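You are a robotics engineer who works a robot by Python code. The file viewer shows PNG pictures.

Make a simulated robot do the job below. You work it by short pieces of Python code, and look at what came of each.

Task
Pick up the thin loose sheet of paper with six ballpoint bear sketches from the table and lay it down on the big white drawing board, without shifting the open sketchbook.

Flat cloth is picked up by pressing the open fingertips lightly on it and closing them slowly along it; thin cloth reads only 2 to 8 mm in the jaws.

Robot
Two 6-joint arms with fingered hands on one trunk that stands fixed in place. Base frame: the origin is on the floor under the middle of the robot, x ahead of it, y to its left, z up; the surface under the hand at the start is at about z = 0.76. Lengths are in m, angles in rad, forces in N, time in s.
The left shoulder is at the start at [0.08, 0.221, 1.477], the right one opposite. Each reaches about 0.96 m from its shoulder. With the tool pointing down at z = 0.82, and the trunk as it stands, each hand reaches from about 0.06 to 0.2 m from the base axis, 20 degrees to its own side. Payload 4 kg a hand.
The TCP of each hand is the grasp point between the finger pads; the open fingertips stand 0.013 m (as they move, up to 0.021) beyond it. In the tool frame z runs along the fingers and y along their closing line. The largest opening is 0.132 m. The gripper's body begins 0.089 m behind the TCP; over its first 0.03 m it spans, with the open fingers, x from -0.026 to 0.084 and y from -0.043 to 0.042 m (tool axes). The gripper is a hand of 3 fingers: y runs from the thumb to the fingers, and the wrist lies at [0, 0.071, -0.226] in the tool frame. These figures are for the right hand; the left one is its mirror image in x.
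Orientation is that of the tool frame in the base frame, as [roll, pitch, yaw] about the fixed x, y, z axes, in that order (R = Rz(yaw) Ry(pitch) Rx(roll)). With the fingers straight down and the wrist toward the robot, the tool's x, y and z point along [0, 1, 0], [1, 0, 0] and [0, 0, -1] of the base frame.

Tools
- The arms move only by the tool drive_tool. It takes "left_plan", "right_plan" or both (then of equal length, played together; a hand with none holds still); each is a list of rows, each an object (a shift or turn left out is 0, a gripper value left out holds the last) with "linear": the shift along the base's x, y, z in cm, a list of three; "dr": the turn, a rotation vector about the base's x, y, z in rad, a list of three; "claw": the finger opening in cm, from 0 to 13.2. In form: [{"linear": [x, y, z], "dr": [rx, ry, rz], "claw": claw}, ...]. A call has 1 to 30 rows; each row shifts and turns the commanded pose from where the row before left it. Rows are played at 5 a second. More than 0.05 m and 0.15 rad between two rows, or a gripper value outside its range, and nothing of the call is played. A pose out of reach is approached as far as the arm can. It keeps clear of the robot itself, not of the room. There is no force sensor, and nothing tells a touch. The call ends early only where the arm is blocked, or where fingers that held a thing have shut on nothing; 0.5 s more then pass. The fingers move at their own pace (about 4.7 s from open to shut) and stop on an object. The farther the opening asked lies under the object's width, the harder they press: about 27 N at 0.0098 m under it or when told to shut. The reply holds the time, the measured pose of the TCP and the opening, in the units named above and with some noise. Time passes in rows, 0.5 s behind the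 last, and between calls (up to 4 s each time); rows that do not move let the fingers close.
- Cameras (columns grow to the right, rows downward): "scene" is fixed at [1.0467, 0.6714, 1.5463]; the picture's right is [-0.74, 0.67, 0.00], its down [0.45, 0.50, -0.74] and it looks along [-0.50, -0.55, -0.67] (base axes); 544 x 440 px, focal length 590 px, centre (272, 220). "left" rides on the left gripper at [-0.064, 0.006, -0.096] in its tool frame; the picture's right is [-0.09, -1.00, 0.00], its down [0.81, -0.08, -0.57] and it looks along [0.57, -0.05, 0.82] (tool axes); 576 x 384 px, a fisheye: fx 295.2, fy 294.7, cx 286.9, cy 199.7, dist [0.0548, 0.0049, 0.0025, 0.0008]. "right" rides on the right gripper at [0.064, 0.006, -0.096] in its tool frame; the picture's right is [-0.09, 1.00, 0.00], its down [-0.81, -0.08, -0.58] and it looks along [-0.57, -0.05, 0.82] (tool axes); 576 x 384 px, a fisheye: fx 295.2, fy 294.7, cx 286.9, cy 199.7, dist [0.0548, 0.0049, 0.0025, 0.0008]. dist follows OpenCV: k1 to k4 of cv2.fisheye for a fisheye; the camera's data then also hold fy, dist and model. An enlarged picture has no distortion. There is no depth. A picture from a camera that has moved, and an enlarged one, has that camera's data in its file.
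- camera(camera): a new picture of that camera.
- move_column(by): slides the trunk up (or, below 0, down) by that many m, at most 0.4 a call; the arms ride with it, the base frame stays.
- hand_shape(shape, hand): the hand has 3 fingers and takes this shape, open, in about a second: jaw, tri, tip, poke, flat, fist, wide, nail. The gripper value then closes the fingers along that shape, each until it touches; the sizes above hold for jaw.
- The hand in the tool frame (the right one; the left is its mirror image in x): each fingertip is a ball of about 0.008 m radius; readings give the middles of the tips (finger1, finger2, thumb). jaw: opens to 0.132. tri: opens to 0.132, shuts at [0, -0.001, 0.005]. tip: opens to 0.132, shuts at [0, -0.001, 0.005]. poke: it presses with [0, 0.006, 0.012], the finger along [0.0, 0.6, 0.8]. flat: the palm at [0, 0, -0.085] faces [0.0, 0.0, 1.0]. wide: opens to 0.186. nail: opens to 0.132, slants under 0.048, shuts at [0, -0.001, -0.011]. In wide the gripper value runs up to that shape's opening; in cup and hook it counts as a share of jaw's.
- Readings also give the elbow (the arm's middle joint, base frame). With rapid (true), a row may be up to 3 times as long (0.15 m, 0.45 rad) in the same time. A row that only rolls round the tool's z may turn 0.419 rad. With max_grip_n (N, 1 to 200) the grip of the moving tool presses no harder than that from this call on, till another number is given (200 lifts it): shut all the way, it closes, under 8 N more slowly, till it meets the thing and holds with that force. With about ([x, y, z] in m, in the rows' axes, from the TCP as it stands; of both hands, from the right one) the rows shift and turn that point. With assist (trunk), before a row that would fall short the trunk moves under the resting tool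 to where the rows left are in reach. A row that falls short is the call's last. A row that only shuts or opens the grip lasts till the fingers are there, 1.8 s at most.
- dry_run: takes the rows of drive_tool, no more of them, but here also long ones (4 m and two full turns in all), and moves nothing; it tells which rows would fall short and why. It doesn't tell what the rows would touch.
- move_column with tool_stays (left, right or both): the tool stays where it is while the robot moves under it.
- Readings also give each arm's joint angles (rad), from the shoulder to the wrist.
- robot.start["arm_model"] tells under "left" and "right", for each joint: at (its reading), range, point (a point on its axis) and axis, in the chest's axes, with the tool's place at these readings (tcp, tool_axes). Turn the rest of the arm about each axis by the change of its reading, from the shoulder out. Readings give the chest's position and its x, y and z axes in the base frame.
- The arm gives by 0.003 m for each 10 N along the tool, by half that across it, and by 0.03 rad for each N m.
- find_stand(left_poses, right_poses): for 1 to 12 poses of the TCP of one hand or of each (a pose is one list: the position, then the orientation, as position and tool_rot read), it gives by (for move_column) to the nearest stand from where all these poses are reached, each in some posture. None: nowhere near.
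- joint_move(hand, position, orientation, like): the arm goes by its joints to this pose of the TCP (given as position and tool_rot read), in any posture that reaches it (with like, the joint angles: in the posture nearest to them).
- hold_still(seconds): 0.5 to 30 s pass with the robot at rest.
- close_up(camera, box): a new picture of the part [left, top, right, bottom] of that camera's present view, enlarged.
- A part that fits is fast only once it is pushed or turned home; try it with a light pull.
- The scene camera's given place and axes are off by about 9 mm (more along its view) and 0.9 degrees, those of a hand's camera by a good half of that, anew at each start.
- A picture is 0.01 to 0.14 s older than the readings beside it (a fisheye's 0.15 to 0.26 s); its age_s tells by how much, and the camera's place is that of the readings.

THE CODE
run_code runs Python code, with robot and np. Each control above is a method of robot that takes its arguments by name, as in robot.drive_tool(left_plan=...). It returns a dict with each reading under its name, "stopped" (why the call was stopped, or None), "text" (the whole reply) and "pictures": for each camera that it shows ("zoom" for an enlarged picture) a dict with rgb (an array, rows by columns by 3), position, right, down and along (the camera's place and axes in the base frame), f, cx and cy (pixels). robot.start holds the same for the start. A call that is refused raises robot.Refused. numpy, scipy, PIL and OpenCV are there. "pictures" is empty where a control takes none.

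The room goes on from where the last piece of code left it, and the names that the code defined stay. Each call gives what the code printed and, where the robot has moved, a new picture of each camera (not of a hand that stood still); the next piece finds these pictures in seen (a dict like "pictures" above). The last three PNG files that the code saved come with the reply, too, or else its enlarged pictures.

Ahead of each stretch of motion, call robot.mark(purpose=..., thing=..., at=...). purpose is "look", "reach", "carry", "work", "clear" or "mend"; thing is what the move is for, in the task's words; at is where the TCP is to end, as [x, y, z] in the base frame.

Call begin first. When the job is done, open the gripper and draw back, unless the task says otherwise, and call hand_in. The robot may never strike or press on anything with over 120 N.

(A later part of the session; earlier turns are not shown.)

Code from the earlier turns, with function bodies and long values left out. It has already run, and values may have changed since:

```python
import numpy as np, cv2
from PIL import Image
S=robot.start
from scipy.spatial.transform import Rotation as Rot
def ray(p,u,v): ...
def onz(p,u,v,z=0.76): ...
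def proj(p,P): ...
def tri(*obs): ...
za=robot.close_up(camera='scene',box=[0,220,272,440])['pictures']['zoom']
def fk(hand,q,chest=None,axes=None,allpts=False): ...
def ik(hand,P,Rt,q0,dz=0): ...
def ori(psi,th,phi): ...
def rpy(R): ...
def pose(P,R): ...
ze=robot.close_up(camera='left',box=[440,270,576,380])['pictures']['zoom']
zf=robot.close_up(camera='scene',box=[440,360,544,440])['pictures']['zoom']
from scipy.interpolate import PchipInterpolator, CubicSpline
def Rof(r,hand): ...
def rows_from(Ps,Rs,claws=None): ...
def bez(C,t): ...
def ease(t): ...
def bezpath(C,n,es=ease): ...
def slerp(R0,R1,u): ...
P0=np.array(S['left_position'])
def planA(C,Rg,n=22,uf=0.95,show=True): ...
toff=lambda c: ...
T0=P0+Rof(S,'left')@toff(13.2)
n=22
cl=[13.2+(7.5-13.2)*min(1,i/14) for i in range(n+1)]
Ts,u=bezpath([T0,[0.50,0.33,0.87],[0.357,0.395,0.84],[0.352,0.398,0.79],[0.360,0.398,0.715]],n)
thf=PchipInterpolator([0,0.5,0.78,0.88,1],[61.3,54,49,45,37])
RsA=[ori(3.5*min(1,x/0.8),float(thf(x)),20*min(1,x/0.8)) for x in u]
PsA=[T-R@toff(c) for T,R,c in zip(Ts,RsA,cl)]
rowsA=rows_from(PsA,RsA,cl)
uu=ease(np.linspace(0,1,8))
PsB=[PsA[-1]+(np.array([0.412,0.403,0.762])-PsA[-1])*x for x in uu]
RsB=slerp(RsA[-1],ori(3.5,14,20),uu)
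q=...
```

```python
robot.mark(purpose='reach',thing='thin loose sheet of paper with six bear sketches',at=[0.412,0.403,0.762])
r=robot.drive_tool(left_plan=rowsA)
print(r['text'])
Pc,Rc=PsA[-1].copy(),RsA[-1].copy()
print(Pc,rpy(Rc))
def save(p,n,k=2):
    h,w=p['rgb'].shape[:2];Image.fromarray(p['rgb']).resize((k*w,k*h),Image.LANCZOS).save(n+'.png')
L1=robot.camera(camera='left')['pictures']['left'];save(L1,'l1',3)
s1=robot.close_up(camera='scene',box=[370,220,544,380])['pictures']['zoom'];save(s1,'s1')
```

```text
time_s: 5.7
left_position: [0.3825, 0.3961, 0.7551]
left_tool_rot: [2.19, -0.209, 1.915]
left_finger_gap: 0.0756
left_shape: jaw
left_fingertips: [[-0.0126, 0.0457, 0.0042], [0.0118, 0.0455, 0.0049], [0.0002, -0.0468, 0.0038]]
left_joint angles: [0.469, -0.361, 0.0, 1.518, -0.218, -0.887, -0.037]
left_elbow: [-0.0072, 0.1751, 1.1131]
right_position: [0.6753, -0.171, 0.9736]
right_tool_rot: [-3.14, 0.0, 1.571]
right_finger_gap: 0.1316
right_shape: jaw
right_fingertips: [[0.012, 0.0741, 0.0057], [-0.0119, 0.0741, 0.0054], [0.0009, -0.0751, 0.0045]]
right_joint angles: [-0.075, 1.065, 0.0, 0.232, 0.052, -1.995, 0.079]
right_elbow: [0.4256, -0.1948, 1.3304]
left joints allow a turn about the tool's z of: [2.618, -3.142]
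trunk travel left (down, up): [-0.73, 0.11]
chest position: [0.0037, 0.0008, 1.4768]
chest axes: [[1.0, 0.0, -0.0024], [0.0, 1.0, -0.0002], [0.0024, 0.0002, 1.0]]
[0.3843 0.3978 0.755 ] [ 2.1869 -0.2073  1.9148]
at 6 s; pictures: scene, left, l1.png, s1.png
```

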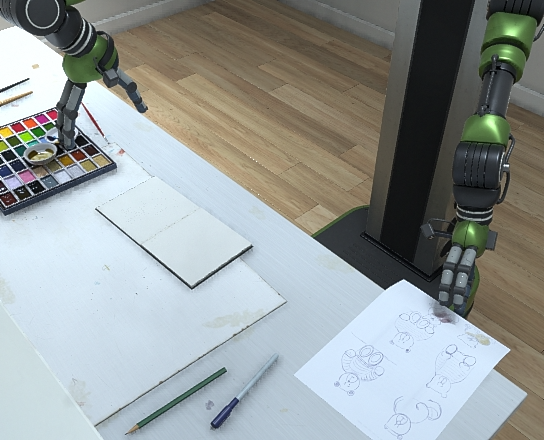

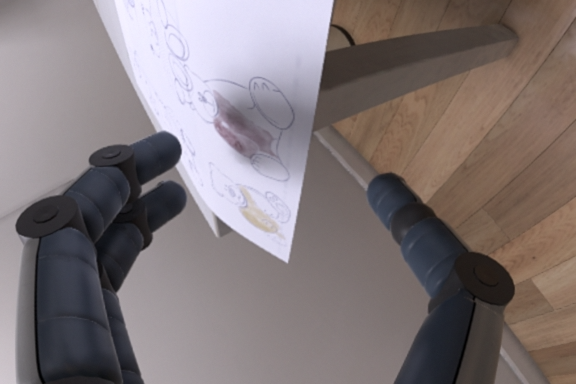

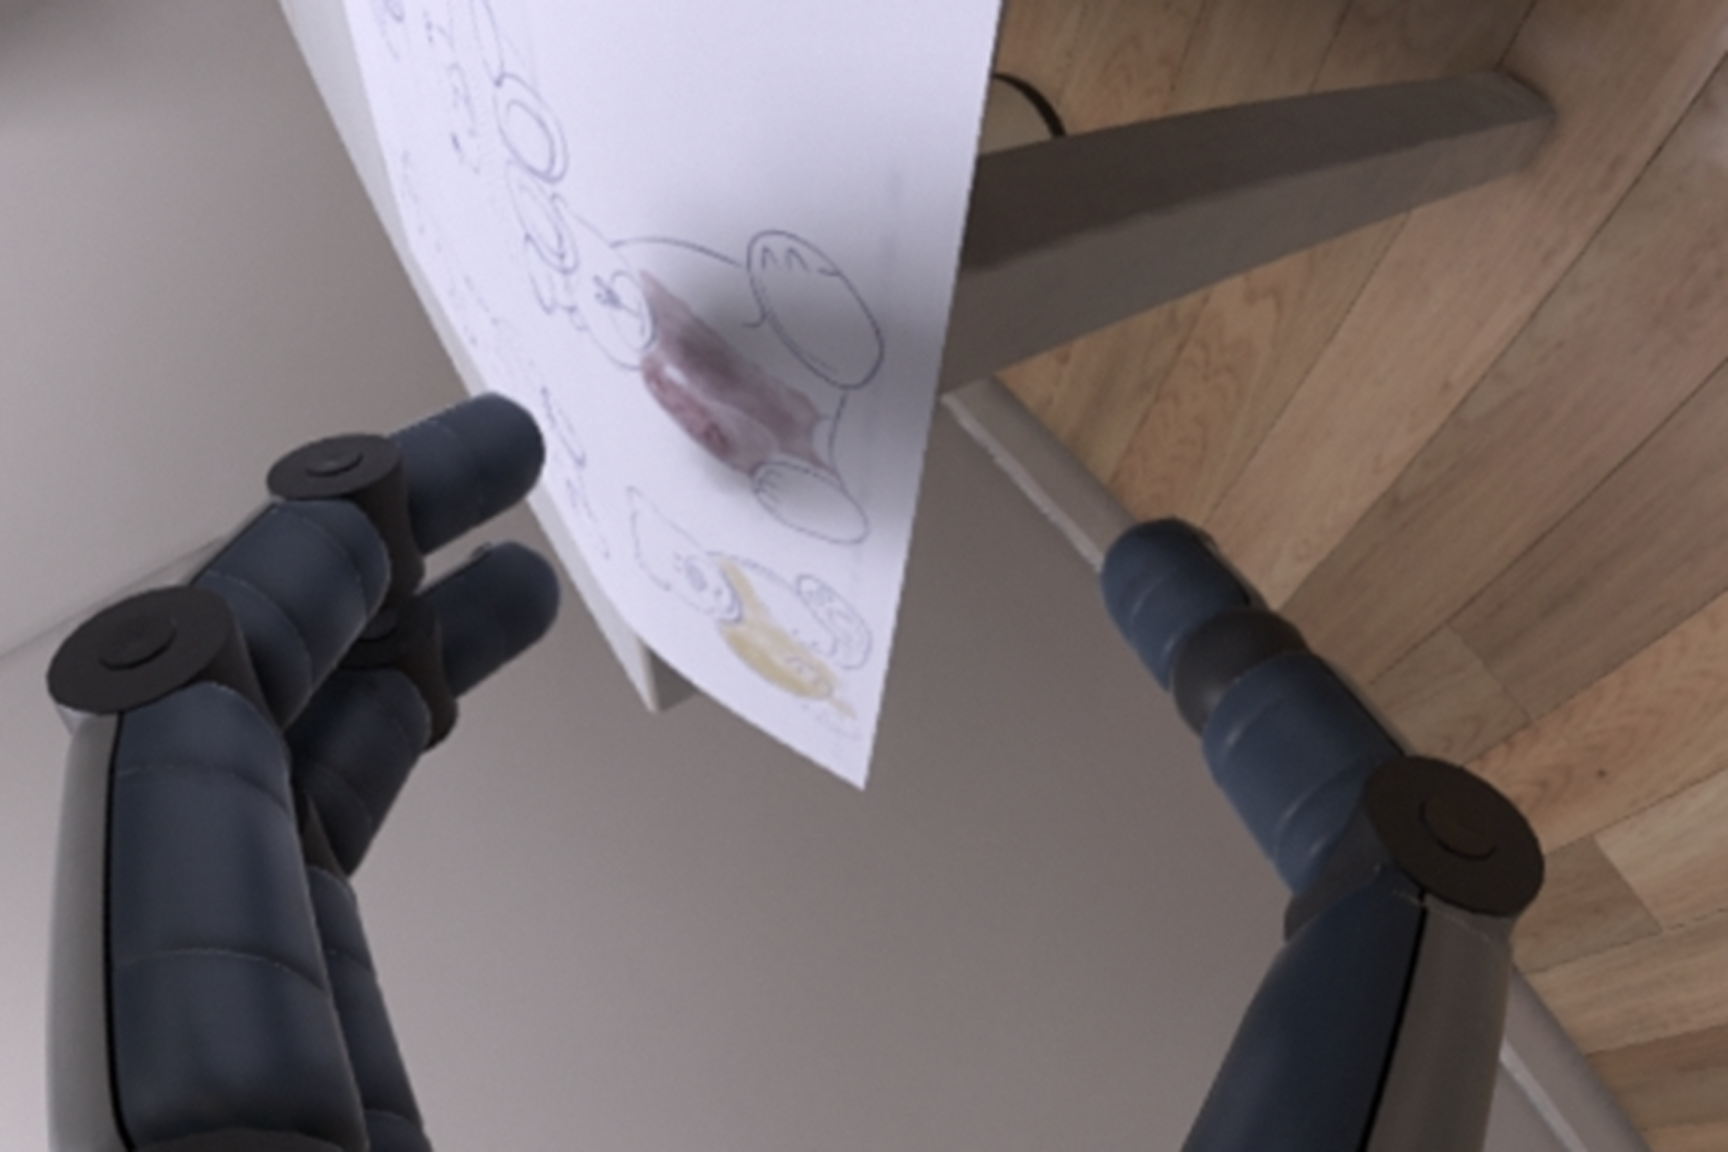

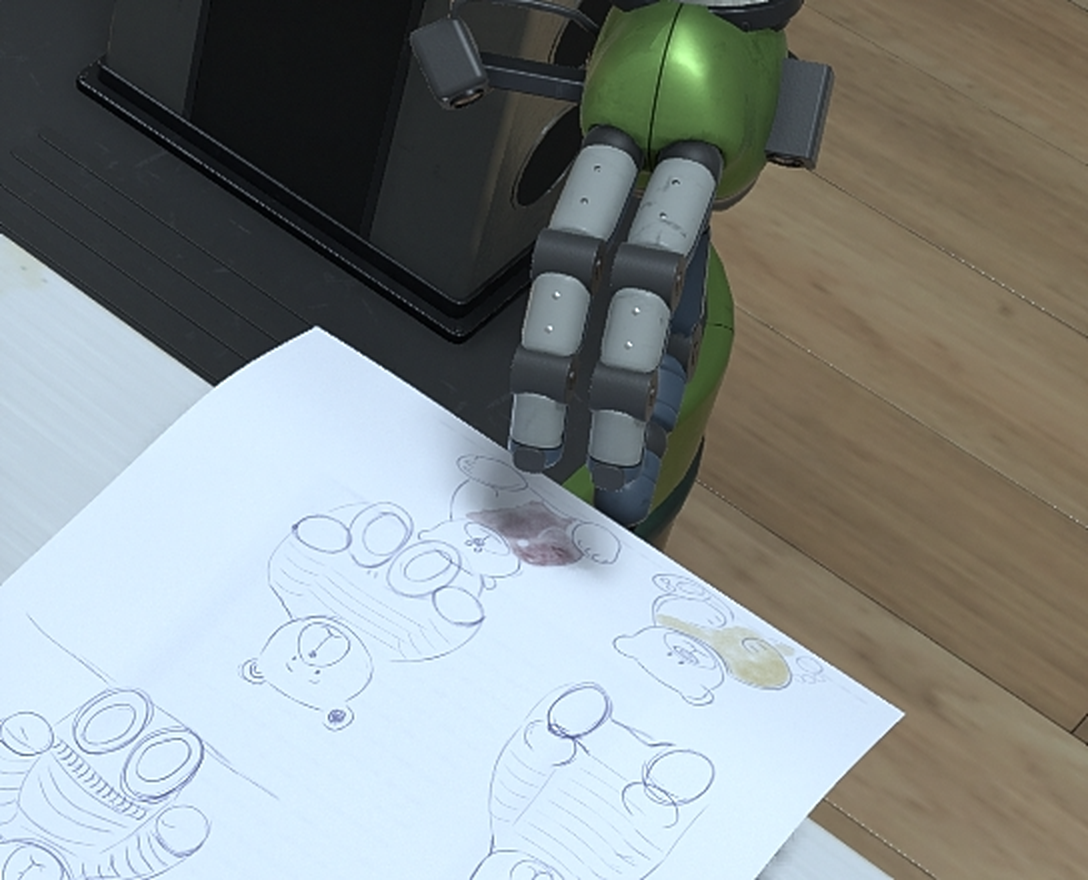

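```python
print('NL',tri((s1,904/2,714/2),(L1,864/3,790/3),(ze,696/2,674/2)))
print('dot',tri((s1,524/2,545/2),(L1,672/3,375/3),(ze,823/2,455/2)))
print('nose',tri((s1,477/2,543/2),(L1,612/3,294/3),(ze,784/2,423/2)))
print('nose2',tri((s1,682/2,656/2),(L1,694/3,572/3),(ze,654/2,569/2)))
print('foot1',tri((s1,493/2,472/2),(L1,815/3,308/3),(ze,1034/2,415/2)))
print('foot2',tri((s1,597/2,543/2),(L1,811/3,502/3),(ze,897/2,497/2)))
print('tablecorner',tri((zf,914/2,398/2),(L1,654/3,712/3)))
Rm=Rof(r,'left');Pm=np.array(r['left_position'])
for t in r['left_fingertips']:
    W=Pm+Rm@t;print(W,proj(L1,W)*3,proj(s1,W)*2)
# joints of the thumb and finger in the tool frame
def ontoolx(p,u,v,x):
    o,d=ray(p,u,v);o=Rm.T@(o-Pm);d=Rm.T@d;return o+d*(x-o[0])/d[0]
print(ontoolx(L1,1160/3,575/3,0),ontoolx(L1,1240/3,675/3,0),ontoolx(L1,1458/3,828/3,-0.011))
print(ontoolx(L1,490/3,447/3,-0.012),ontoolx(L1,333/3,463/3,-0.023),ontoolx(L1,135/3,642/3,-0.023))
```

```text
NL (array([0.3791, 0.5072, 0.7385]), [np.float64(0.0045748821581261985), np.float64(0.0027463333542215055), np.float64(0.003374348756737943)])
dot (array([0.4256, 0.3993, 0.7583]), [np.float64(0.004791531857904767), np.float64(0.002787548323463652), np.float64(0.003401940250952088)])
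nose (array([0.4386, 0.3909, 0.7621]), [np.float64(0.00461136353240335), np.float64(0.00262134300384545), np.float64(0.0030169485790865654)])
nose2 (array([0.4246, 0.4554, 0.7576]), [np.float64(0.00451479413838972), np.float64(0.002969916308065938), np.float64(0.0024934061990169168)])
foot1 (array([0.4028, 0.373 , 0.7498]), [np.float64(0.004891190221845809), np.float64(0.0026816885975759373), np.float64(0.0031438213402407117)])
foot2 (array([0.4009, 0.411 , 0.748 ]), [np.float64(0.004888845331489176), np.float64(0.00270497189662095), np.float64(0.0033185642680656187)])
tablecorner (array([0.4522, 0.5724, 0.7652]), [np.float64(0.0039370687138149275), np.float64(0.003937068713814934)])
[0.4173 0.3878 0.7865] [523.5516 441.6538] [510.6049 450.2855]
[0.4096 0.4105 0.791 ] [544.9783 592.1138] [591.9628 471.0747]
[0.357  0.396  0.7157] [1191.8164  578.6008] [601.9932 509.19  ]
[ 0.     -0.0418  0.0037] [ 0.     -0.0464 -0.0179] [-0.011  -0.0532 -0.0526]
[-0.012   0.0502  0.0034] [-0.023   0.0564 -0.0235] [-0.023   0.0589 -0.0536]
at 6 s; pictures: none, as the robot has not moved
```

```python
Pg=np.array([0.413,0.404,0.762]);Rg=ori(3.5,14,20)
uu=ease(np.linspace(0,1,8))
PsB=[Pc+(Pg-Pc)*x for x in uu];RsB=slerp(Rc,Rg,uu)
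rowsB=rows_from(PsB,RsB,[None,None,None,None,None,7.0,6.4,5.8])+[{'claw':0.0},{'claw':0.0},{'claw':0.0}]
r=robot.drive_tool(left_plan=rowsB,max_grip_n=12)
Pc,Rc=Pg.copy(),Rg.copy()
print(r['text'])
L2=robot.camera(camera='left')['pictures']['left'];save(L2,'l2',2)
s2=robot.close_up(camera='scene',box=[370,220,544,380])['pictures']['zoom'];save(s2,'s2')
```

```text
time_s: 10.4
left_position: [0.4119, 0.4043, 0.7625]
left_tool_rot: [1.804, -0.084, 1.974]
left_finger_gap: 0.0
left_shape: jaw
left_fingertips: [[-0.0114, 0.0056, 0.0062], [0.0118, 0.0059, 0.0064], [-0.0002, -0.0045, 0.0051]]
left_joint angles: [0.569, -0.33, 0.0, 1.299, 0.103, -0.325, -0.281]
left_elbow: [0.0092, 0.1747, 1.1106]
right_position: [0.6753, -0.171, 0.9736]
right_tool_rot: [-3.14, 0.0, 1.571]
right_finger_gap: 0.1316
right_shape: jaw
right_fingertips: [[0.012, 0.0741, 0.0057], [-0.0119, 0.0741, 0.0054], [0.0009, -0.0751, 0.0045]]
right_joint angles: [-0.075, 1.065, 0.0, 0.232, 0.052, -1.995, 0.079]
right_elbow: [0.4256, -0.1948, 1.3304]
left joints allow a turn about the tool's z of: [0.0, 0.0]
trunk travel left (down, up): [-0.73, 0.11]
chest position: [0.0038, 0.0008, 1.4768]
chest axes: [[1.0, 0.0, -0.0024], [0.0, 1.0, -0.0002], [0.0024, 0.0002, 1.0]]
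at 11 s; pictures: scene, left, l2.png, s2.png
```

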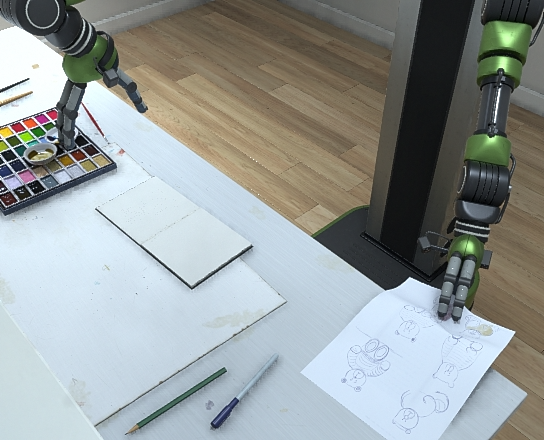

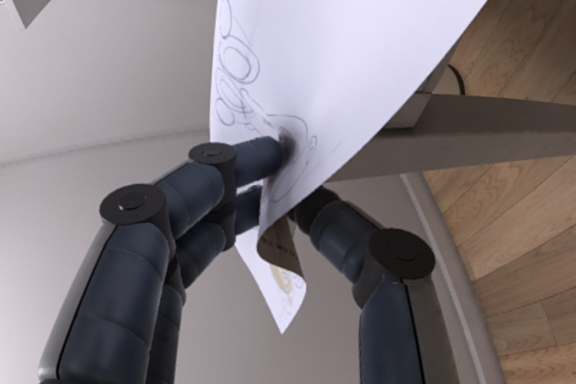

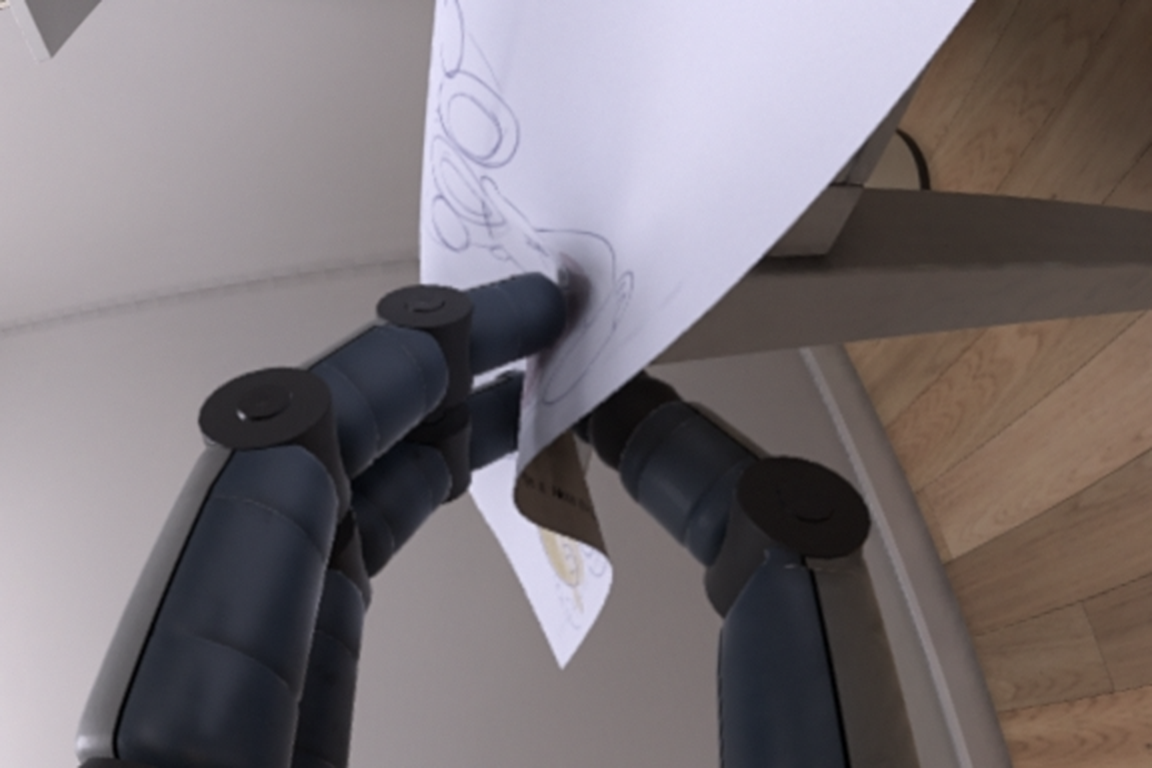

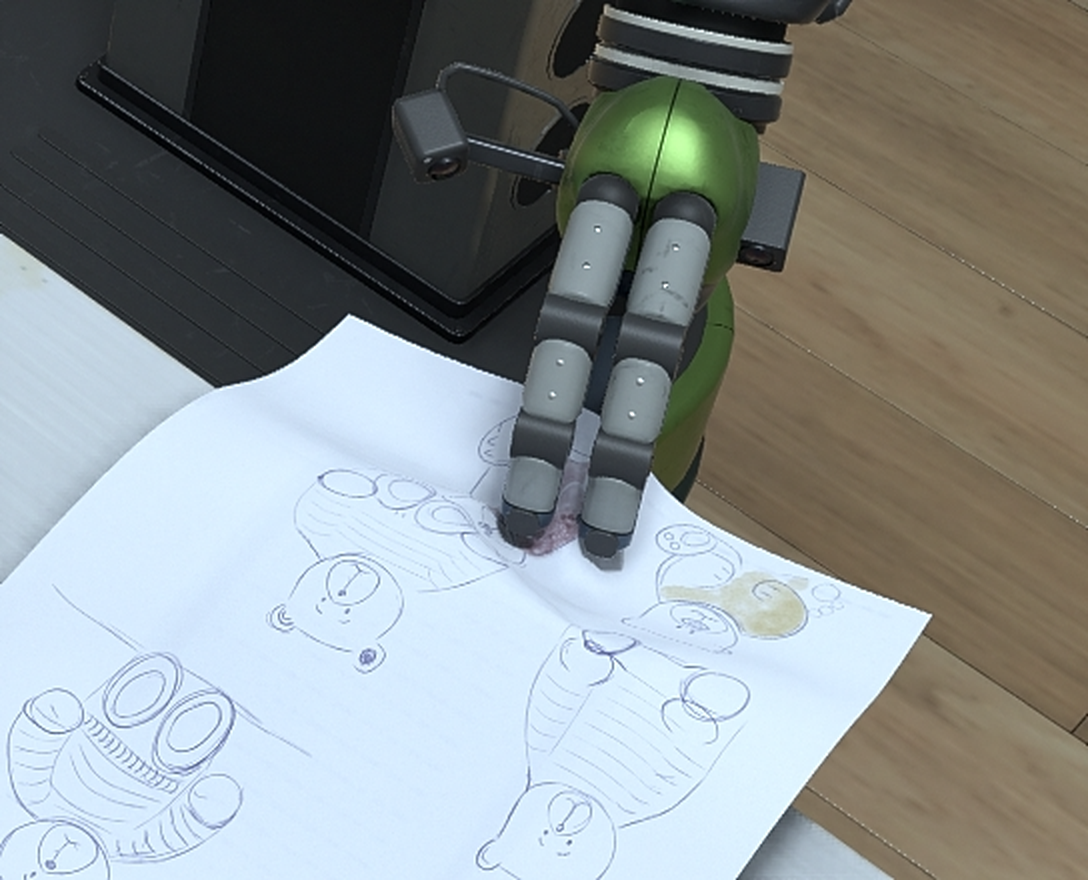

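```python
o,d1=ray(za,0,322/2);_,d2=ray(za,415/2,879/2);nn=np.cross(d1,d2)
for uv in ((48/2,61/2),(10/2,0),(100/2,0)):
    oo,dd=ray(L2,*uv);print('shelf',oo+dd*((o-oo)@nn)/(dd@nn), oo+dd*(1.23-oo[0])/dd[0])
for P,psi,th in (([0.74,0.24,1.08],-45,30),([0.79,0.14,1.08],-65,30),([0.82,0.05,1.08],-78,30),([0.835,0.0,1.07],-85,30),([0.84,-0.08,1.05],-85,30),([0.84,-0.11,1.02],-85,30),([0.832,0.108,0.785],-85,42),([0.832,0.108,0.785],-85,50)):
    print(P,psi,th)
    for dz in (0,-0.12,-0.24,-0.28):
        q,e=ik('left',np.array(P),ori(psi,th,20),[0,0.8,0,1.0,0,-1.4,-0.8],dz);print('   ',dz,np.round(q,2),round(e,4))
Rr0=Rof(r,'right');Pr0=np.array(r['right_position'])
for P,a in (([0.64,-0.27,1.10],0.8),([0.62,-0.29,1.12],0.9),([0.62,-0.29,1.12],1.0),([0.60,-0.30,1.13],1.1)):
    Rr=Rot.from_rotvec([0,-a,0]).as_matrix()@Rr0
    q,e=ik('right',np.array(P),Rr,r['right_joint angles']);print(P,a,np.round(q,2),round(e,4),'thumb',P+Rr@[0,-0.075,0.005])
```

```text
shelf [1.0056 0.5509 1.2147] [1.23   0.6346 1.3617]
shelf [1.0078 0.4719 1.2276] [1.23   0.5277 1.377 ]
shelf [0.9939 0.4963 1.1196] [1.23   0.5658 1.242 ]
[0.74, 0.24, 1.08] -45 30
    0 [ 0.14  0.39  0.    1.6   0.08 -1.58 -0.63] 0.0
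    -0.12 [ 0.14  0.53  0.    1.75  0.09 -1.88 -0.61] 0.0
    -0.24 [ 0.14  0.69  0.    1.79  0.11 -2.01 -0.59] 0.0293
    -0.28 [ 0.15  0.75  0.    1.78  0.13 -2.01 -0.58] 0.0469
[0.79, 0.14, 1.08] -65 30
    0 [ 0.04  0.59  0.    1.27  0.18 -1.49 -0.88] 0.0
    -0.12 [ 0.04  0.7   0.    1.45  0.18 -1.77 -0.83] 0.0
    -0.24 [ 0.04  0.88  0.    1.5   0.19 -1.99 -0.78] 0.0
    -0.28 [ 0.04  0.94  0.    1.47  0.21 -2.01 -0.78] 0.0122
[0.82, 0.05, 1.08] -78 30
    0 [-0.07  0.78  0.    0.93  0.23 -1.36 -1.03] 0.0
    -0.12 [-0.07  0.85  0.    1.14  0.22 -1.65 -0.97] 0.0
    -0.24 [-0.07  1.01  0.    1.2   0.23 -1.86 -0.92] 0.0
    -0.28 [-0.07  1.08  0.    1.19  0.24 -1.91 -0.9 ] 0.0
[0.835, 0.0, 1.07] -85 30
    0 [-0.12  0.97  0.    0.53  0.26 -1.18 -1.15] 0.0
    -0.12 [-0.12  0.97  0.    0.88  0.24 -1.52 -1.06] 0.0
    -0.24 [-0.12  1.11  0.    0.97  0.25 -1.74 -1.01] 0.0
    -0.28 [-0.12  1.17  0.    0.96  0.25 -1.79 -0.99] 0.0
[0.84, -0.08, 1.05] -85 30
    0 [-0.24  1.1   0.    0.21  0.24 -0.95 -1.06] 0.0137
    -0.12 [-0.23  1.06  0.    0.66  0.21 -1.36 -0.98] 0.0
    -0.24 [-0.23  1.16  0.    0.81  0.21 -1.6  -0.93] 0.0
    -0.28 [-0.23  1.21  0.    0.81  0.21 -1.66 -0.92] 0.0
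[0.84, -0.11, 1.02] -85 30
    0 [-0.28  1.07  0.    0.21  0.21 -0.89 -1.  ] 0.0302
    -0.12 [-0.28  1.13  0.    0.42  0.21 -1.19 -0.98] 0.0
    -0.24 [-0.28  1.16  0.    0.72  0.19 -1.51 -0.91] 0.0
    -0.28 [-0.28  1.2   0.    0.73  0.19 -1.57 -0.9 ] 0.0
[0.832, 0.108, 0.785] -85 42
    0 [-0.04  0.81  0.    0.21 -0.   -0.65 -1.14] 0.1015
    -0.12 [-0.02  0.94  0.    0.21  0.06 -0.83 -1.22] 0.0396
    -0.24 [-0.01  0.97  0.    0.49  0.08 -1.18 -1.25] 0.0
    -0.28 [-0.01  0.92  0.    0.69  0.08 -1.34 -1.23] 0.0
[0.832, 0.108, 0.785] -85 50
    0 [-0.07  0.82  0.    0.21 -0.19 -0.69 -1.01] 0.0976
    -0.12 [-0.06  0.96  0.    0.21 -0.11 -0.87 -1.11] 0.0367
    -0.24 [-0.06  0.97  0.    0.52 -0.07 -1.23 -1.19] 0.0
    -0.28 [-0.06  0.94  0.    0.7  -0.07 -1.38 -1.2 ] 0.0
[0.64, -0.27, 1.1] 0.8 [ 0.11  0.28  0.    1.89  0.01 -2.01 -0.1 ] 0.0227 thumb [ 0.5912 -0.27    1.0428]
[0.62, -0.29, 1.12] 0.9 [ 0.17  0.22  0.    2.03  0.04 -2.01 -0.15] 0.014 thumb [ 0.5772 -0.29    1.0582]
[0.62, -0.29, 1.12] 1.0 [ 0.18  0.18  0.    2.07  0.06 -1.95 -0.15] 0.0 thumb [ 0.5836 -0.29    1.0542]
[0.6, -0.3, 1.13] 1.1 [ 0.22  0.09  0.    2.17  0.09 -1.87 -0.18] 0.0 thumb [ 0.5703 -0.3     1.0609]
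at 11 s; pictures: none, as the robot has not moved
```

```python
n=18
PsC,u=bezpath([Pc,[0.42,0.404,0.88],[0.48,0.404,1.02],[0.59,0.39,1.06]],n)
RsC=[ori(3.5-6*x**3,14+14*x,20) for x in u]
rowsC=rows_from(PsC,RsC)
d=robot.dry_run(left_plan=rowsC);print(d['text'])
if 'every row is in reach' in d['text']:
    robot.mark(purpose='carry',thing='thin loose sheet of paper with six bear sketches',at=[0.59,0.39,1.06])
    r=robot.drive_tool(left_plan=rowsC);print(r['text'])
    Pc,Rc=PsC[-1].copy(),RsC[-1].copy()
    L3=robot.camera(camera='left')['pictures']['left'];save(L3,'l3',2)
    s3=robot.camera(camera='scene')['pictures']['scene'];save(s3,'s3',2)
```

```text
left hand would fall short: row 6, 7, 8, 9, 10 (row 6: the arm would meet the robot's body; short by 0.021 m and 0.017 rad; another posture of the arm reaches the last pose; with assist the robot looks for a place from which the rows are in reach)
left fingertips at the last pose, as now bent (base frame): [[0.599, 0.381, 1.062], [0.593, 0.404, 1.066], [0.59, 0.392, 1.055]]
at 11 s; pictures: scene
```

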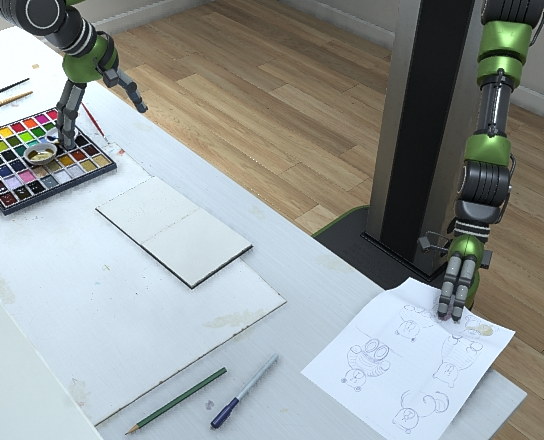

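```python
PsC,u=bezpath([Pc,[0.485,0.408,0.86],[0.475,0.41,1.0],[0.59,0.395,1.06]],n)
thf=PchipInterpolator([0,0.3,1],[14,25,28])
RsC=[ori(3.5-6*x**3,float(thf(x)),20) for x in u]
q=r['left_joint angles']
for P,R in zip(PsC,RsC):
    q,e=ik('left',P,R,q);print(P,np.round(q,2),round(e,4))
rowsC=rows_from(PsC,RsC)
d=robot.dry_run(left_plan=rowsC);print(d['text'])
if 'every row is in reach' in d['text']:
    robot.mark(purpose='carry',thing='thin loose sheet of paper with six bear sketches',at=[0.59,0.395,1.06])
    r=robot.drive_tool(left_plan=rowsC);print(r['text'])
    Pc,Rc=PsC[-1].copy(),RsC[-1].copy()
    L3=robot.camera(camera='left')['pictures']['left'];save(L3,'l3',2)
    s3=robot.camera(camera='scene')['pictures']['scene'];save(s3,'s3',2)
```

```text
[0.413 0.404 0.762] [ 0.56 -0.32  0.    1.27  0.11 -0.31 -0.28] 0.0
[0.4146 0.4041 0.7642] [ 0.56 -0.32  0.    1.29  0.08 -0.33 -0.25] 0.0
[0.4191 0.4043 0.7707] [ 0.54 -0.32  0.    1.33  0.02 -0.38 -0.19] 0.0
[0.4261 0.4048 0.7818] [ 0.51 -0.33  0.    1.39 -0.04 -0.47 -0.12] 0.0
[0.4349 0.4053 0.7972] [ 0.48 -0.34  0.    1.48 -0.09 -0.58 -0.07] 0.0
[0.4444 0.4058 0.8168] [ 0.46 -0.34  0.    1.57 -0.12 -0.72 -0.03] 0.0
[0.4543 0.4064 0.8401] [ 0.43 -0.33  0.    1.66 -0.14 -0.85 -0.02] 0.0
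[0.4642 0.4067 0.8663] [ 0.41 -0.33  0.    1.74 -0.14 -0.96 -0.02] 0.0
[0.4742 0.4069 0.8945] [ 0.4  -0.32  0.    1.82 -0.14 -1.06 -0.02] 0.0
[0.4847 0.4067 0.9234] [ 0.38 -0.3   0.    1.9  -0.14 -1.16 -0.03] 0.0
[0.4963 0.406  0.9519] [ 0.37 -0.27  0.    1.96 -0.14 -1.26 -0.04] 0.0
[0.5094 0.4048 0.9787] [ 0.36 -0.23  0.    2.01 -0.14 -1.36 -0.05] 0.0
[0.5243 0.4033 1.0024] [ 0.34 -0.18  0.    2.04 -0.14 -1.44 -0.06] 0.0
[0.5402 0.4014 1.022 ] [ 0.32 -0.13  0.    2.05 -0.14 -1.5  -0.06] 0.0
[0.5558 0.3994 1.0371] [ 0.31 -0.08  0.    2.05 -0.14 -1.55 -0.07] 0.0
[0.5698 0.3976 1.0478] [ 0.3  -0.04  0.    2.04 -0.14 -1.58 -0.08] 0.0
[0.5807 0.3962 1.0548] [ 0.29 -0.01  0.    2.03 -0.14 -1.6  -0.08] 0.0
[0.5876 0.3953 1.0587] [ 0.29  0.01  0.    2.02 -0.14 -1.61 -0.09] 0.0
[0.59  0.395 1.06 ] [ 0.29  0.02  0.    2.01 -0.14 -1.61 -0.09] 0.0
every row is in reach
left fingertips at the last pose, as now bent (base frame): [[0.6, 0.386, 1.062], [0.593, 0.409, 1.066], [0.591, 0.397, 1.055]]
time_s: 15.3
left_position: [0.5905, 0.3967, 1.0601]
left_tool_rot: [2.039, -0.16, 1.836]
left_finger_gap: 0.0
left_shape: jaw
left_fingertips: [[-0.0116, 0.0051, 0.0069], [0.0118, 0.0059, 0.0064], [-0.0002, -0.0045, 0.0051]]
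left_joint angles: [0.29, 0.014, 0.0, 2.026, -0.138, -1.623, -0.093]
left_elbow: [0.1217, 0.2345, 1.1]
right_position: [0.6769, -0.1711, 0.972]
right_tool_rot: [-3.138, 0.0, 1.571]
right_finger_gap: 0.1316
right_shape: jaw
right_fingertips: [[0.012, 0.0741, 0.0057], [-0.0119, 0.0741, 0.0054], [0.0009, -0.0751, 0.0045]]
right_joint angles: [-0.075, 1.065, 0.0, 0.234, 0.052, -1.995, 0.079]
right_elbow: [0.425, -0.1955, 1.3287]
left joints allow a turn about the tool's z of: [2.793, -2.967]
trunk travel left (down, up): [-0.73, 0.11]
chest position: [0.0045, 0.0007, 1.4776]
chest axes: [[1.0, 0.0, -0.0031], [0.0, 1.0, -0.0004], [0.0031, 0.0004, 1.0]]
at 16 s; pictures: scene, left, l3.png, s3.png
```

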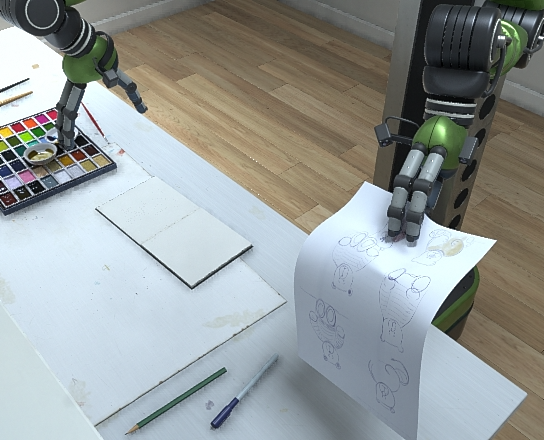

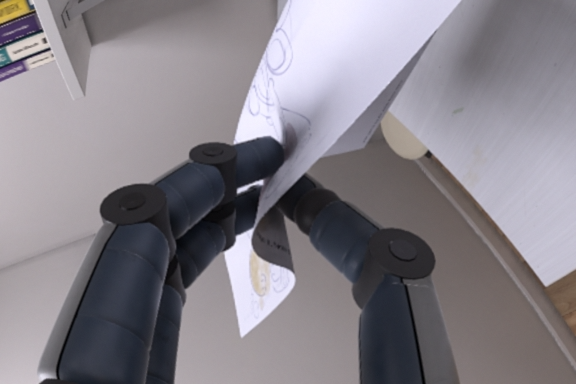

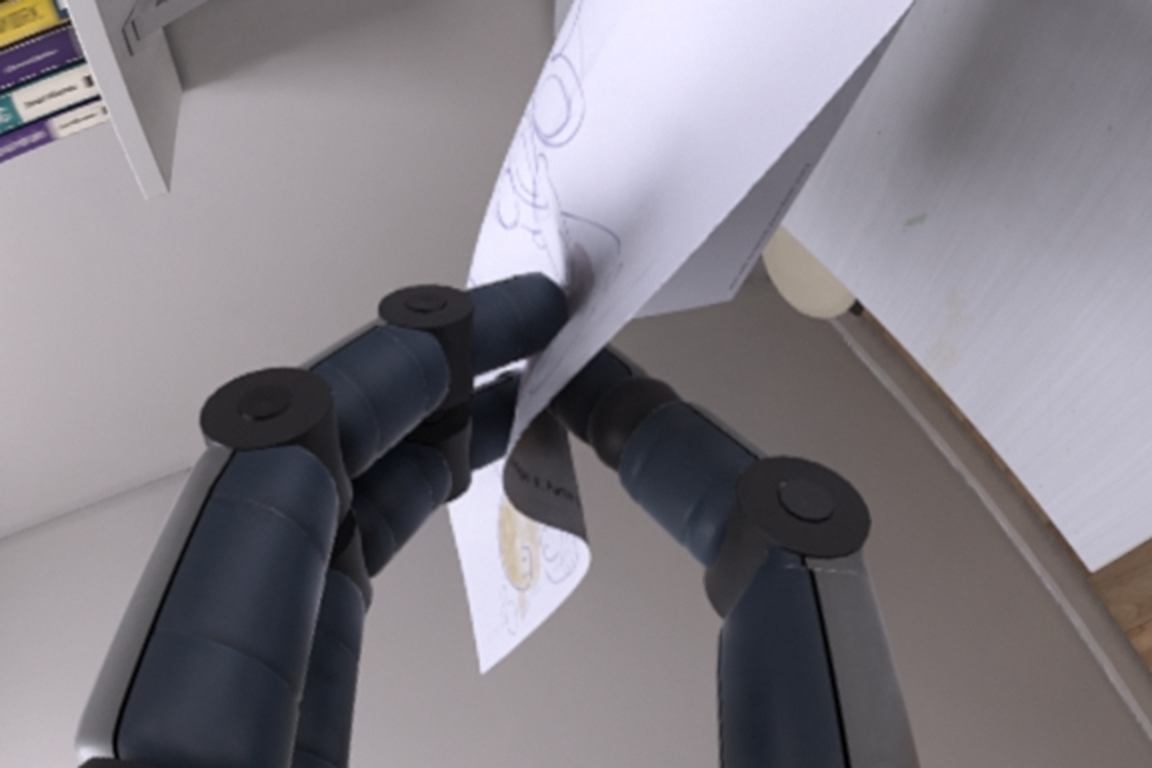

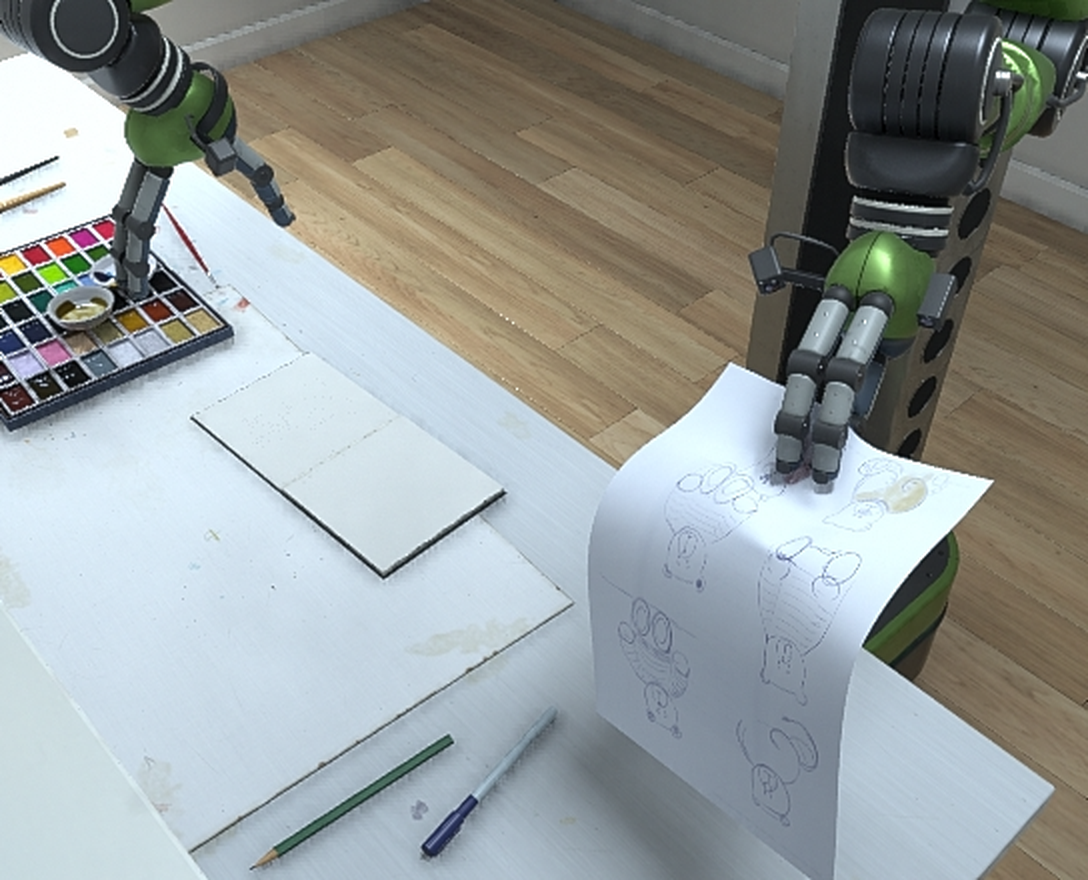

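```python
BL,e=tri((s3,833/2,889/2),(L3,732/2,301/2));print(BL,e)
BR=onz(s3,598/2,712/2,BL[2]);BL2=onz(s3,833/2,889/2,BL[2]);print(BR,BL2,np.linalg.norm(BL2-BR),np.degrees(np.arctan2(-(BL2-BR)[0],(BL2-BR)[1])))
print(tri((s3,994/2,480/2),(L3,482/2,674/2)))
n=22
Pd=np.array([0.83,0.0,1.06])
PsD,u=bezpath([Pc,[0.72,0.36,1.07],[0.81,0.18,1.07],Pd],n)
RsD=[ori(-2.5+(-85+2.5)*x,28,20) for x in u]
rowsD=rows_from(PsD,RsD)
Pr0=np.array(r['right_position']);Rr0=Rof(r,'right')
Pr1=np.array([0.645,-0.27,1.135]);
PsR=[Pr0+(Pr1-Pr0)*x**1.5 for x in u];RsR=[Rot.from_rotvec([0,-1.03*x,0]).as_matrix()@Rr0 for x in u]
rowsR=rows_from(PsR,RsR)
q=r['left_joint angles'];qr=r['right_joint angles']
for P,R,P2,R2 in zip(PsD,RsD,PsR,RsR):
    q,e=ik('left',P,R,q);qr,e2=ik('right',P2,R2,qr);print(P,np.round(q,2),round(e,4),np.round(qr,2),round(e2,4))
print(robot.dry_run(left_plan=rowsD,right_plan=rowsR)['text'])
```

```text
[0.7017 0.5354 0.8899] [np.float64(0.003379436412328069), np.float64(0.003379436412328148)]
[0.7157 0.358  0.8899] [0.6991 0.5377 0.8899] 0.18039491506832772 5.2833213439308535
(array([0.5642, 0.4952, 1.0992]), [np.float64(0.0039940465281207), np.float64(0.003994046528120726)])
[0.59  0.395 1.06 ] [ 0.29  0.02  0.    2.01 -0.14 -1.61 -0.09] 0.0 [-0.07  1.07  0.    0.21  0.05 -1.98  0.08] 0.0044
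[0.5924 0.3943 1.0602] [ 0.29  0.02  0.    2.01 -0.14 -1.61 -0.09] 0.0 [-0.07  1.07  0.    0.21  0.05 -1.97  0.08] 0.0034
[0.5994 0.3922 1.0607] [ 0.29  0.04  0.    1.99 -0.13 -1.61 -0.11] 0.0 [-0.07  1.07  0.    0.21  0.05 -1.96  0.08] 0.0003
[0.6108 0.388  1.0615] [ 0.28  0.06  0.    1.97 -0.12 -1.61 -0.14] 0.0 [-0.07  1.02  0.    0.33  0.05 -2.01  0.08] 0.004
[0.626  0.3812 1.0626] [ 0.28  0.09  0.    1.93 -0.1  -1.6  -0.18] 0.0 [-0.07  1.    0.    0.37  0.05 -2.01  0.08] 0.0106
[0.6441 0.371  1.0637] [ 0.27  0.13  0.    1.89 -0.08 -1.59 -0.23] 0.0 [-0.07  0.97  0.    0.44  0.04 -2.01  0.08] 0.0189
[0.6641 0.3569 1.0649] [ 0.25  0.17  0.    1.84 -0.05 -1.58 -0.28] 0.0 [-0.07  0.92  0.    0.53  0.04 -2.01  0.08] 0.0282
[0.6851 0.3386 1.0659] [ 0.23  0.22  0.    1.78 -0.03 -1.56 -0.33] 0.0 [-0.06  0.85  0.    0.67  0.03 -2.01  0.07] 0.0373
[0.706  0.3165 1.0667] [ 0.21  0.27  0.    1.72  0.   -1.55 -0.39] 0.0 [-0.06  0.72  0.    0.91  0.03 -2.01  0.07] 0.0438
[0.7262 0.2909 1.0672] [ 0.18  0.31  0.    1.65  0.03 -1.53 -0.46] 0.0 [-0.05  0.6   0.    1.14  0.02 -2.01  0.06] 0.045
[0.7449 0.2626 1.0675] [ 0.15  0.36  0.    1.58  0.06 -1.51 -0.52] 0.0 [-0.04  0.51  0.    1.32  0.01 -2.01  0.04] 0.0423
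[0.7619 0.2324 1.0674] [ 0.12  0.42  0.    1.5   0.09 -1.48 -0.59] 0.0 [-0.03  0.45  0.    1.45  0.01 -2.01  0.03] 0.0373
[0.7768 0.2011 1.0671] [ 0.09  0.47  0.    1.41  0.12 -1.46 -0.66] 0.0 [-0.01  0.4   0.    1.57  0.   -2.01  0.01] 0.0312
[0.7897 0.1697 1.0666] [ 0.06  0.52  0.    1.32  0.15 -1.43 -0.73] 0.0 [ 0.    0.36  0.    1.66 -0.   -2.01 -0.  ] 0.0245
[0.8004 0.1389 1.0658] [ 0.03  0.58  0.    1.23  0.18 -1.41 -0.8 ] 0.0 [ 0.02  0.34  0.    1.74  0.   -2.01 -0.02] 0.0178
[0.8091 0.1097 1.0649] [-0.    0.63  0.    1.13  0.2  -1.37 -0.87] 0.0 [ 0.04  0.31  0.    1.81  0.   -2.01 -0.04] 0.0112
[0.8159 0.0827 1.0639] [-0.03  0.69  0.    1.02  0.23 -1.34 -0.94] 0.0 [ 0.05  0.3   0.    1.87  0.01 -2.01 -0.05] 0.0052
[0.821  0.0587 1.0629] [-0.05  0.75  0.    0.92  0.25 -1.31 -1.  ] 0.0 [ 0.07  0.28  0.    1.92  0.02 -2.01 -0.06] 0.0
[0.8247 0.0382 1.062 ] [-0.07  0.8   0.    0.82  0.27 -1.27 -1.05] 0.0 [ 0.09  0.27  0.    1.96  0.02 -1.98 -0.08] 0.0
[0.8272 0.0218 1.0612] [-0.09  0.86  0.    0.72  0.28 -1.23 -1.1 ] 0.0 [ 0.1   0.25  0.    1.99  0.03 -1.97 -0.09] 0.0
[0.8288 0.0098 1.0605] [-0.1   0.9   0.    0.63  0.29 -1.2  -1.14] 0.0 [ 0.11  0.24  0.    2.01  0.04 -1.95 -0.09] 0.0
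[0.8297 0.0025 1.0601] [-0.11  0.93  0.    0.56  0.3  -1.17 -1.16] 0.0 [ 0.12  0.24  0.    2.03  0.04 -1.94 -0.1 ] 0.0
[0.83 0.   1.06] [-0.11  0.95  0.    0.54  0.31 -1.16 -1.17] 0.0 [ 0.12  0.24  0.    2.03  0.04 -1.94 -0.1 ] 0.0
right hand would fall short: row 5, 6, 7, 8, 9, 10, 11, 12, 13, 14, 15, 16, 17, 18, 19, 20, 21 (row 5: joint 3 at its end (1 is at the shoulder); short by 0.003 m and 0.035 rad; another posture of the arm reaches the last pose; with assist the robot looks for a place from which the rows are in reach)
left fingertips at the last pose, as now bent (base frame): [[0.82, -0.011, 1.061], [0.842, -0.002, 1.065], [0.83, -0.001, 1.055]]
right fingertips at the last pose, as now bent (base frame): [[0.683, -0.258, 1.198], [0.683, -0.282, 1.198], [0.606, -0.27, 1.071]]
at 16 s; pictures: scene
```

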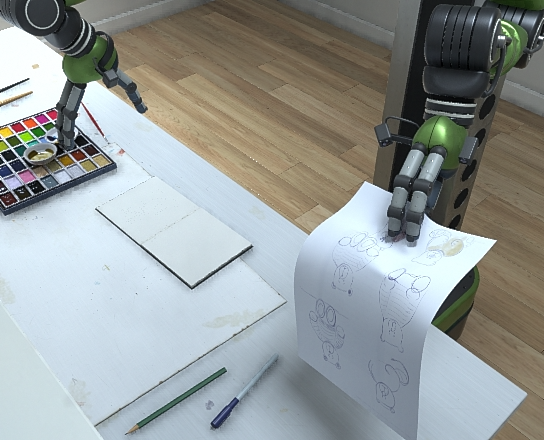

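```python
n=24
Pd=np.array([0.808,-0.055,1.035])
PsD,u=bezpath([Pc,[0.72,0.36,1.07],[0.795,0.16,1.06],Pd],n)
RsD=[ori(-2.5+(-85+2.5)*x,28,20) for x in u]
rowsD=rows_from(PsD,RsD)
qr0=np.array(r['right_joint angles']);qr1=np.array([0.13,0.20,0,2.04,0.04,-1.85,-0.10])
FR=[fk('right',qr0+(qr1-qr0)*x) for x in u]
PsR=[f[0] for f in FR];RsR=[f[1] for f in FR]
rowsR=rows_from(PsR,RsR)
q=r['left_joint angles']
for P,R,P2,R2 in zip(PsD,RsD,PsR,RsR):
    q,e=ik('left',P,R,q);print(P,np.round(q,2),round(e,4),P2,P2+R2@[0,-0.075,0.005])
print(max(np.linalg.norm(x['linear']) for x in rowsD),max(np.linalg.norm(x['dr']) for x in rowsD))
print(robot.dry_run(left_plan=rowsD,right_plan=rowsR)['text'])
```

```text
[0.59  0.395 1.06 ] [ 0.29  0.02  0.    2.01 -0.14 -1.61 -0.09] 0.0 [ 0.6732 -0.1711  0.9755] [ 0.5982 -0.1711  0.9705]
[0.5922 0.3944 1.0602] [ 0.29  0.02  0.    2.01 -0.14 -1.61 -0.09] 0.0 [ 0.6743 -0.1715  0.9752] [ 0.5993 -0.1715  0.9698]
[0.5986 0.3924 1.0606] [ 0.28  0.04  0.    2.   -0.13 -1.61 -0.11] 0.0 [ 0.6774 -0.1727  0.9743] [ 0.6025 -0.1726  0.9678]
[0.609  0.3886 1.0613] [ 0.28  0.06  0.    1.97 -0.12 -1.61 -0.13] 0.0 [ 0.6823 -0.1746  0.973 ] [ 0.6076 -0.1744  0.9648]
[0.6229 0.3821 1.0622] [ 0.27  0.09  0.    1.94 -0.11 -1.6  -0.16] 0.0 [ 0.6887 -0.1774  0.9715] [ 0.6143 -0.177   0.9611]
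[0.6394 0.3723 1.063 ] [ 0.26  0.12  0.    1.9  -0.09 -1.59 -0.2 ] 0.0 [ 0.6962 -0.1811  0.9703] [ 0.6222 -0.1805  0.9569]
[0.6576 0.3586 1.0636] [ 0.24  0.16  0.    1.86 -0.07 -1.58 -0.24] 0.0 [ 0.7042 -0.1856  0.9697] [ 0.6309 -0.1847  0.9529]
[0.6765 0.3407 1.0638] [ 0.22  0.19  0.    1.81 -0.05 -1.57 -0.28] 0.0 [ 0.7121 -0.191   0.9701] [ 0.6399 -0.1898  0.9494]
[0.6952 0.3189 1.0637] [ 0.2   0.23  0.    1.75 -0.03 -1.55 -0.33] 0.0 [ 0.7194 -0.1972  0.972 ] [ 0.6485 -0.1956  0.947 ]
[0.713  0.2934 1.0631] [ 0.17  0.27  0.    1.7  -0.01 -1.53 -0.38] 0.0 [ 0.7254 -0.204   0.9757] [ 0.6563 -0.2021  0.9462]
[0.7294 0.2651 1.062 ] [ 0.13  0.31  0.    1.64  0.02 -1.51 -0.43] 0.0 [ 0.7297 -0.2114  0.9813] [ 0.6627 -0.2092  0.9473]
[0.7442 0.2346 1.0605] [ 0.1   0.35  0.    1.58  0.04 -1.49 -0.48] 0.0 [ 0.7319 -0.2191  0.9891] [ 0.6675 -0.2167  0.9504]
[0.7572 0.2026 1.0586] [ 0.06  0.39  0.    1.51  0.07 -1.47 -0.54] 0.0 [ 0.7316 -0.2269  0.999 ] [ 0.6701 -0.2244  0.9558]
[0.7684 0.1701 1.0563] [ 0.03  0.43  0.    1.44  0.09 -1.44 -0.6 ] 0.0 [ 0.7289 -0.2347  1.0108] [ 0.6706 -0.2321  0.9634]
[0.7779 0.1375 1.0539] [-0.01  0.48  0.    1.36  0.12 -1.42 -0.66] 0.0 [ 0.7237 -0.2421  1.0242] [ 0.669  -0.2395  0.9728]
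[0.7857 0.1058 1.0513] [-0.04  0.52  0.    1.28  0.14 -1.39 -0.72] 0.0 [ 0.7165 -0.249   1.0388] [ 0.6653 -0.2465  0.9838]
[0.792  0.0755 1.0486] [-0.07  0.57  0.    1.19  0.17 -1.36 -0.78] 0.0 [ 0.7075 -0.2551  1.0541] [ 0.66   -0.253   0.9959]
[0.7969 0.0473 1.0459] [-0.1   0.62  0.    1.1   0.19 -1.32 -0.84] 0.0 [ 0.6975 -0.2605  1.0694] [ 0.6534 -0.2587  1.0086]
[0.8006 0.0217 1.0434] [-0.12  0.67  0.    1.01  0.21 -1.29 -0.89] 0.0 [ 0.6869 -0.2651  1.0843] [ 0.6462 -0.2636  1.0211]
[ 0.8034 -0.0009  1.041 ] [-0.15  0.72  0.    0.91  0.23 -1.25 -0.94] 0.0 [ 0.6765 -0.2688  1.098 ] [ 0.6387 -0.2677  1.033 ]
[ 0.8053 -0.0199  1.039 ] [-0.16  0.77  0.    0.82  0.24 -1.22 -0.99] 0.0 [ 0.6669 -0.2717  1.11  ] [ 0.6317 -0.2709  1.0436]
[ 0.8066 -0.035   1.0373] [-0.18  0.81  0.    0.73  0.26 -1.18 -1.03] 0.0 [ 0.6587 -0.2738  1.1199] [ 0.6257 -0.2734  1.0524]
[ 0.8074 -0.0461  1.036 ] [-0.19  0.85  0.    0.66  0.27 -1.15 -1.06] 0.0 [ 0.6525 -0.2753  1.1273] [ 0.621  -0.2751  1.059 ]
[ 0.8079 -0.0528  1.0353] [-0.2   0.88  0.    0.6   0.27 -1.13 -1.08] 0.0 [ 0.6486 -0.2761  1.1318] [ 0.618  -0.2761  1.0631]
[ 0.808 -0.055  1.035] [-0.2   0.89  0.    0.58  0.28 -1.12 -1.08] 0.0 [ 0.6473 -0.2764  1.1333] [ 0.617  -0.2764  1.0645]
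3.4536613710343893 0.09397211234115004
every row is in reach
left fingertips at the last pose, as now bent (base frame): [[0.798, -0.066, 1.036], [0.82, -0.057, 1.04], [0.808, -0.056, 1.03]]
right fingertips at the last pose, as now bent (base frame): [[0.685, -0.265, 1.195], [0.685, -0.289, 1.195], [0.615, -0.277, 1.064]]
at 16 s; pictures: scene
```

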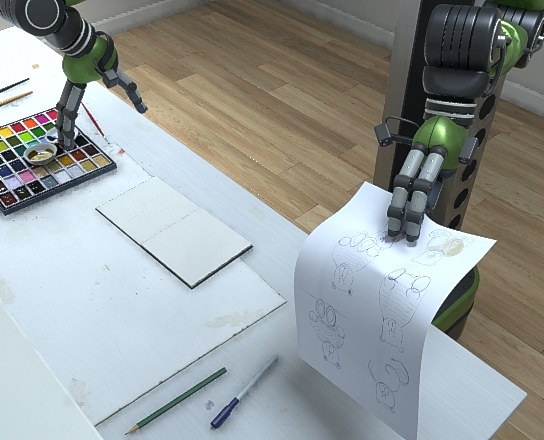

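```python
robot.mark(purpose='carry',thing='thin loose sheet of paper with six bear sketches',at=[0.808,-0.055,1.035])
r=robot.drive_tool(left_plan=rowsD,right_plan=rowsR);print(r['text'])
Pc,Rc=PsD[-1].copy(),RsD[-1].copy()
L4=robot.camera(camera='left')['pictures']['left'];save(L4,'l4',2)
s4=robot.camera(camera='scene')['pictures']['scene'];save(s4,'s4',2)
```

```text
time_s: 22.0
left_position: [0.8064, -0.0536, 1.0354]
left_tool_rot: [2.035, -0.157, 0.4]
left_finger_gap: 0.0
left_shape: jaw
left_fingertips: [[-0.0117, 0.0051, 0.0055], [0.0113, 0.0072, 0.0061], [0.0003, -0.0029, 0.0052]]
left_joint angles: [-0.201, 0.843, 0.0, 0.674, 0.271, -1.166, -1.065]
left_elbow: [0.3781, 0.1613, 1.2547]
right_position: [0.6468, -0.2779, 1.1315]
right_tool_rot: [2.058, 0.007, 1.555]
right_finger_gap: 0.1316
right_shape: jaw
right_fingertips: [[0.012, 0.0741, 0.0057], [-0.0119, 0.0741, 0.0054], [0.0009, -0.0751, 0.0045]]
right_joint angles: [0.133, 0.192, 0.0, 2.054, 0.038, -1.859, -0.099]
right_elbow: [0.1885, -0.2354, 1.1175]
left joints allow a turn about the tool's z of: [1.396, -0.349]
right joints allow a turn about the tool's z of: [3.142, -2.793]
trunk travel left (down, up): [-0.73, 0.11]
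chest position: [0.0054, -0.0013, 1.4765]
chest axes: [[1.0, 0.0, -0.0031], [0.0, 1.0, 0.0005], [0.0031, -0.0005, 1.0]]
at 22 s; pictures: scene, right, left, l4.png, s4.png
```

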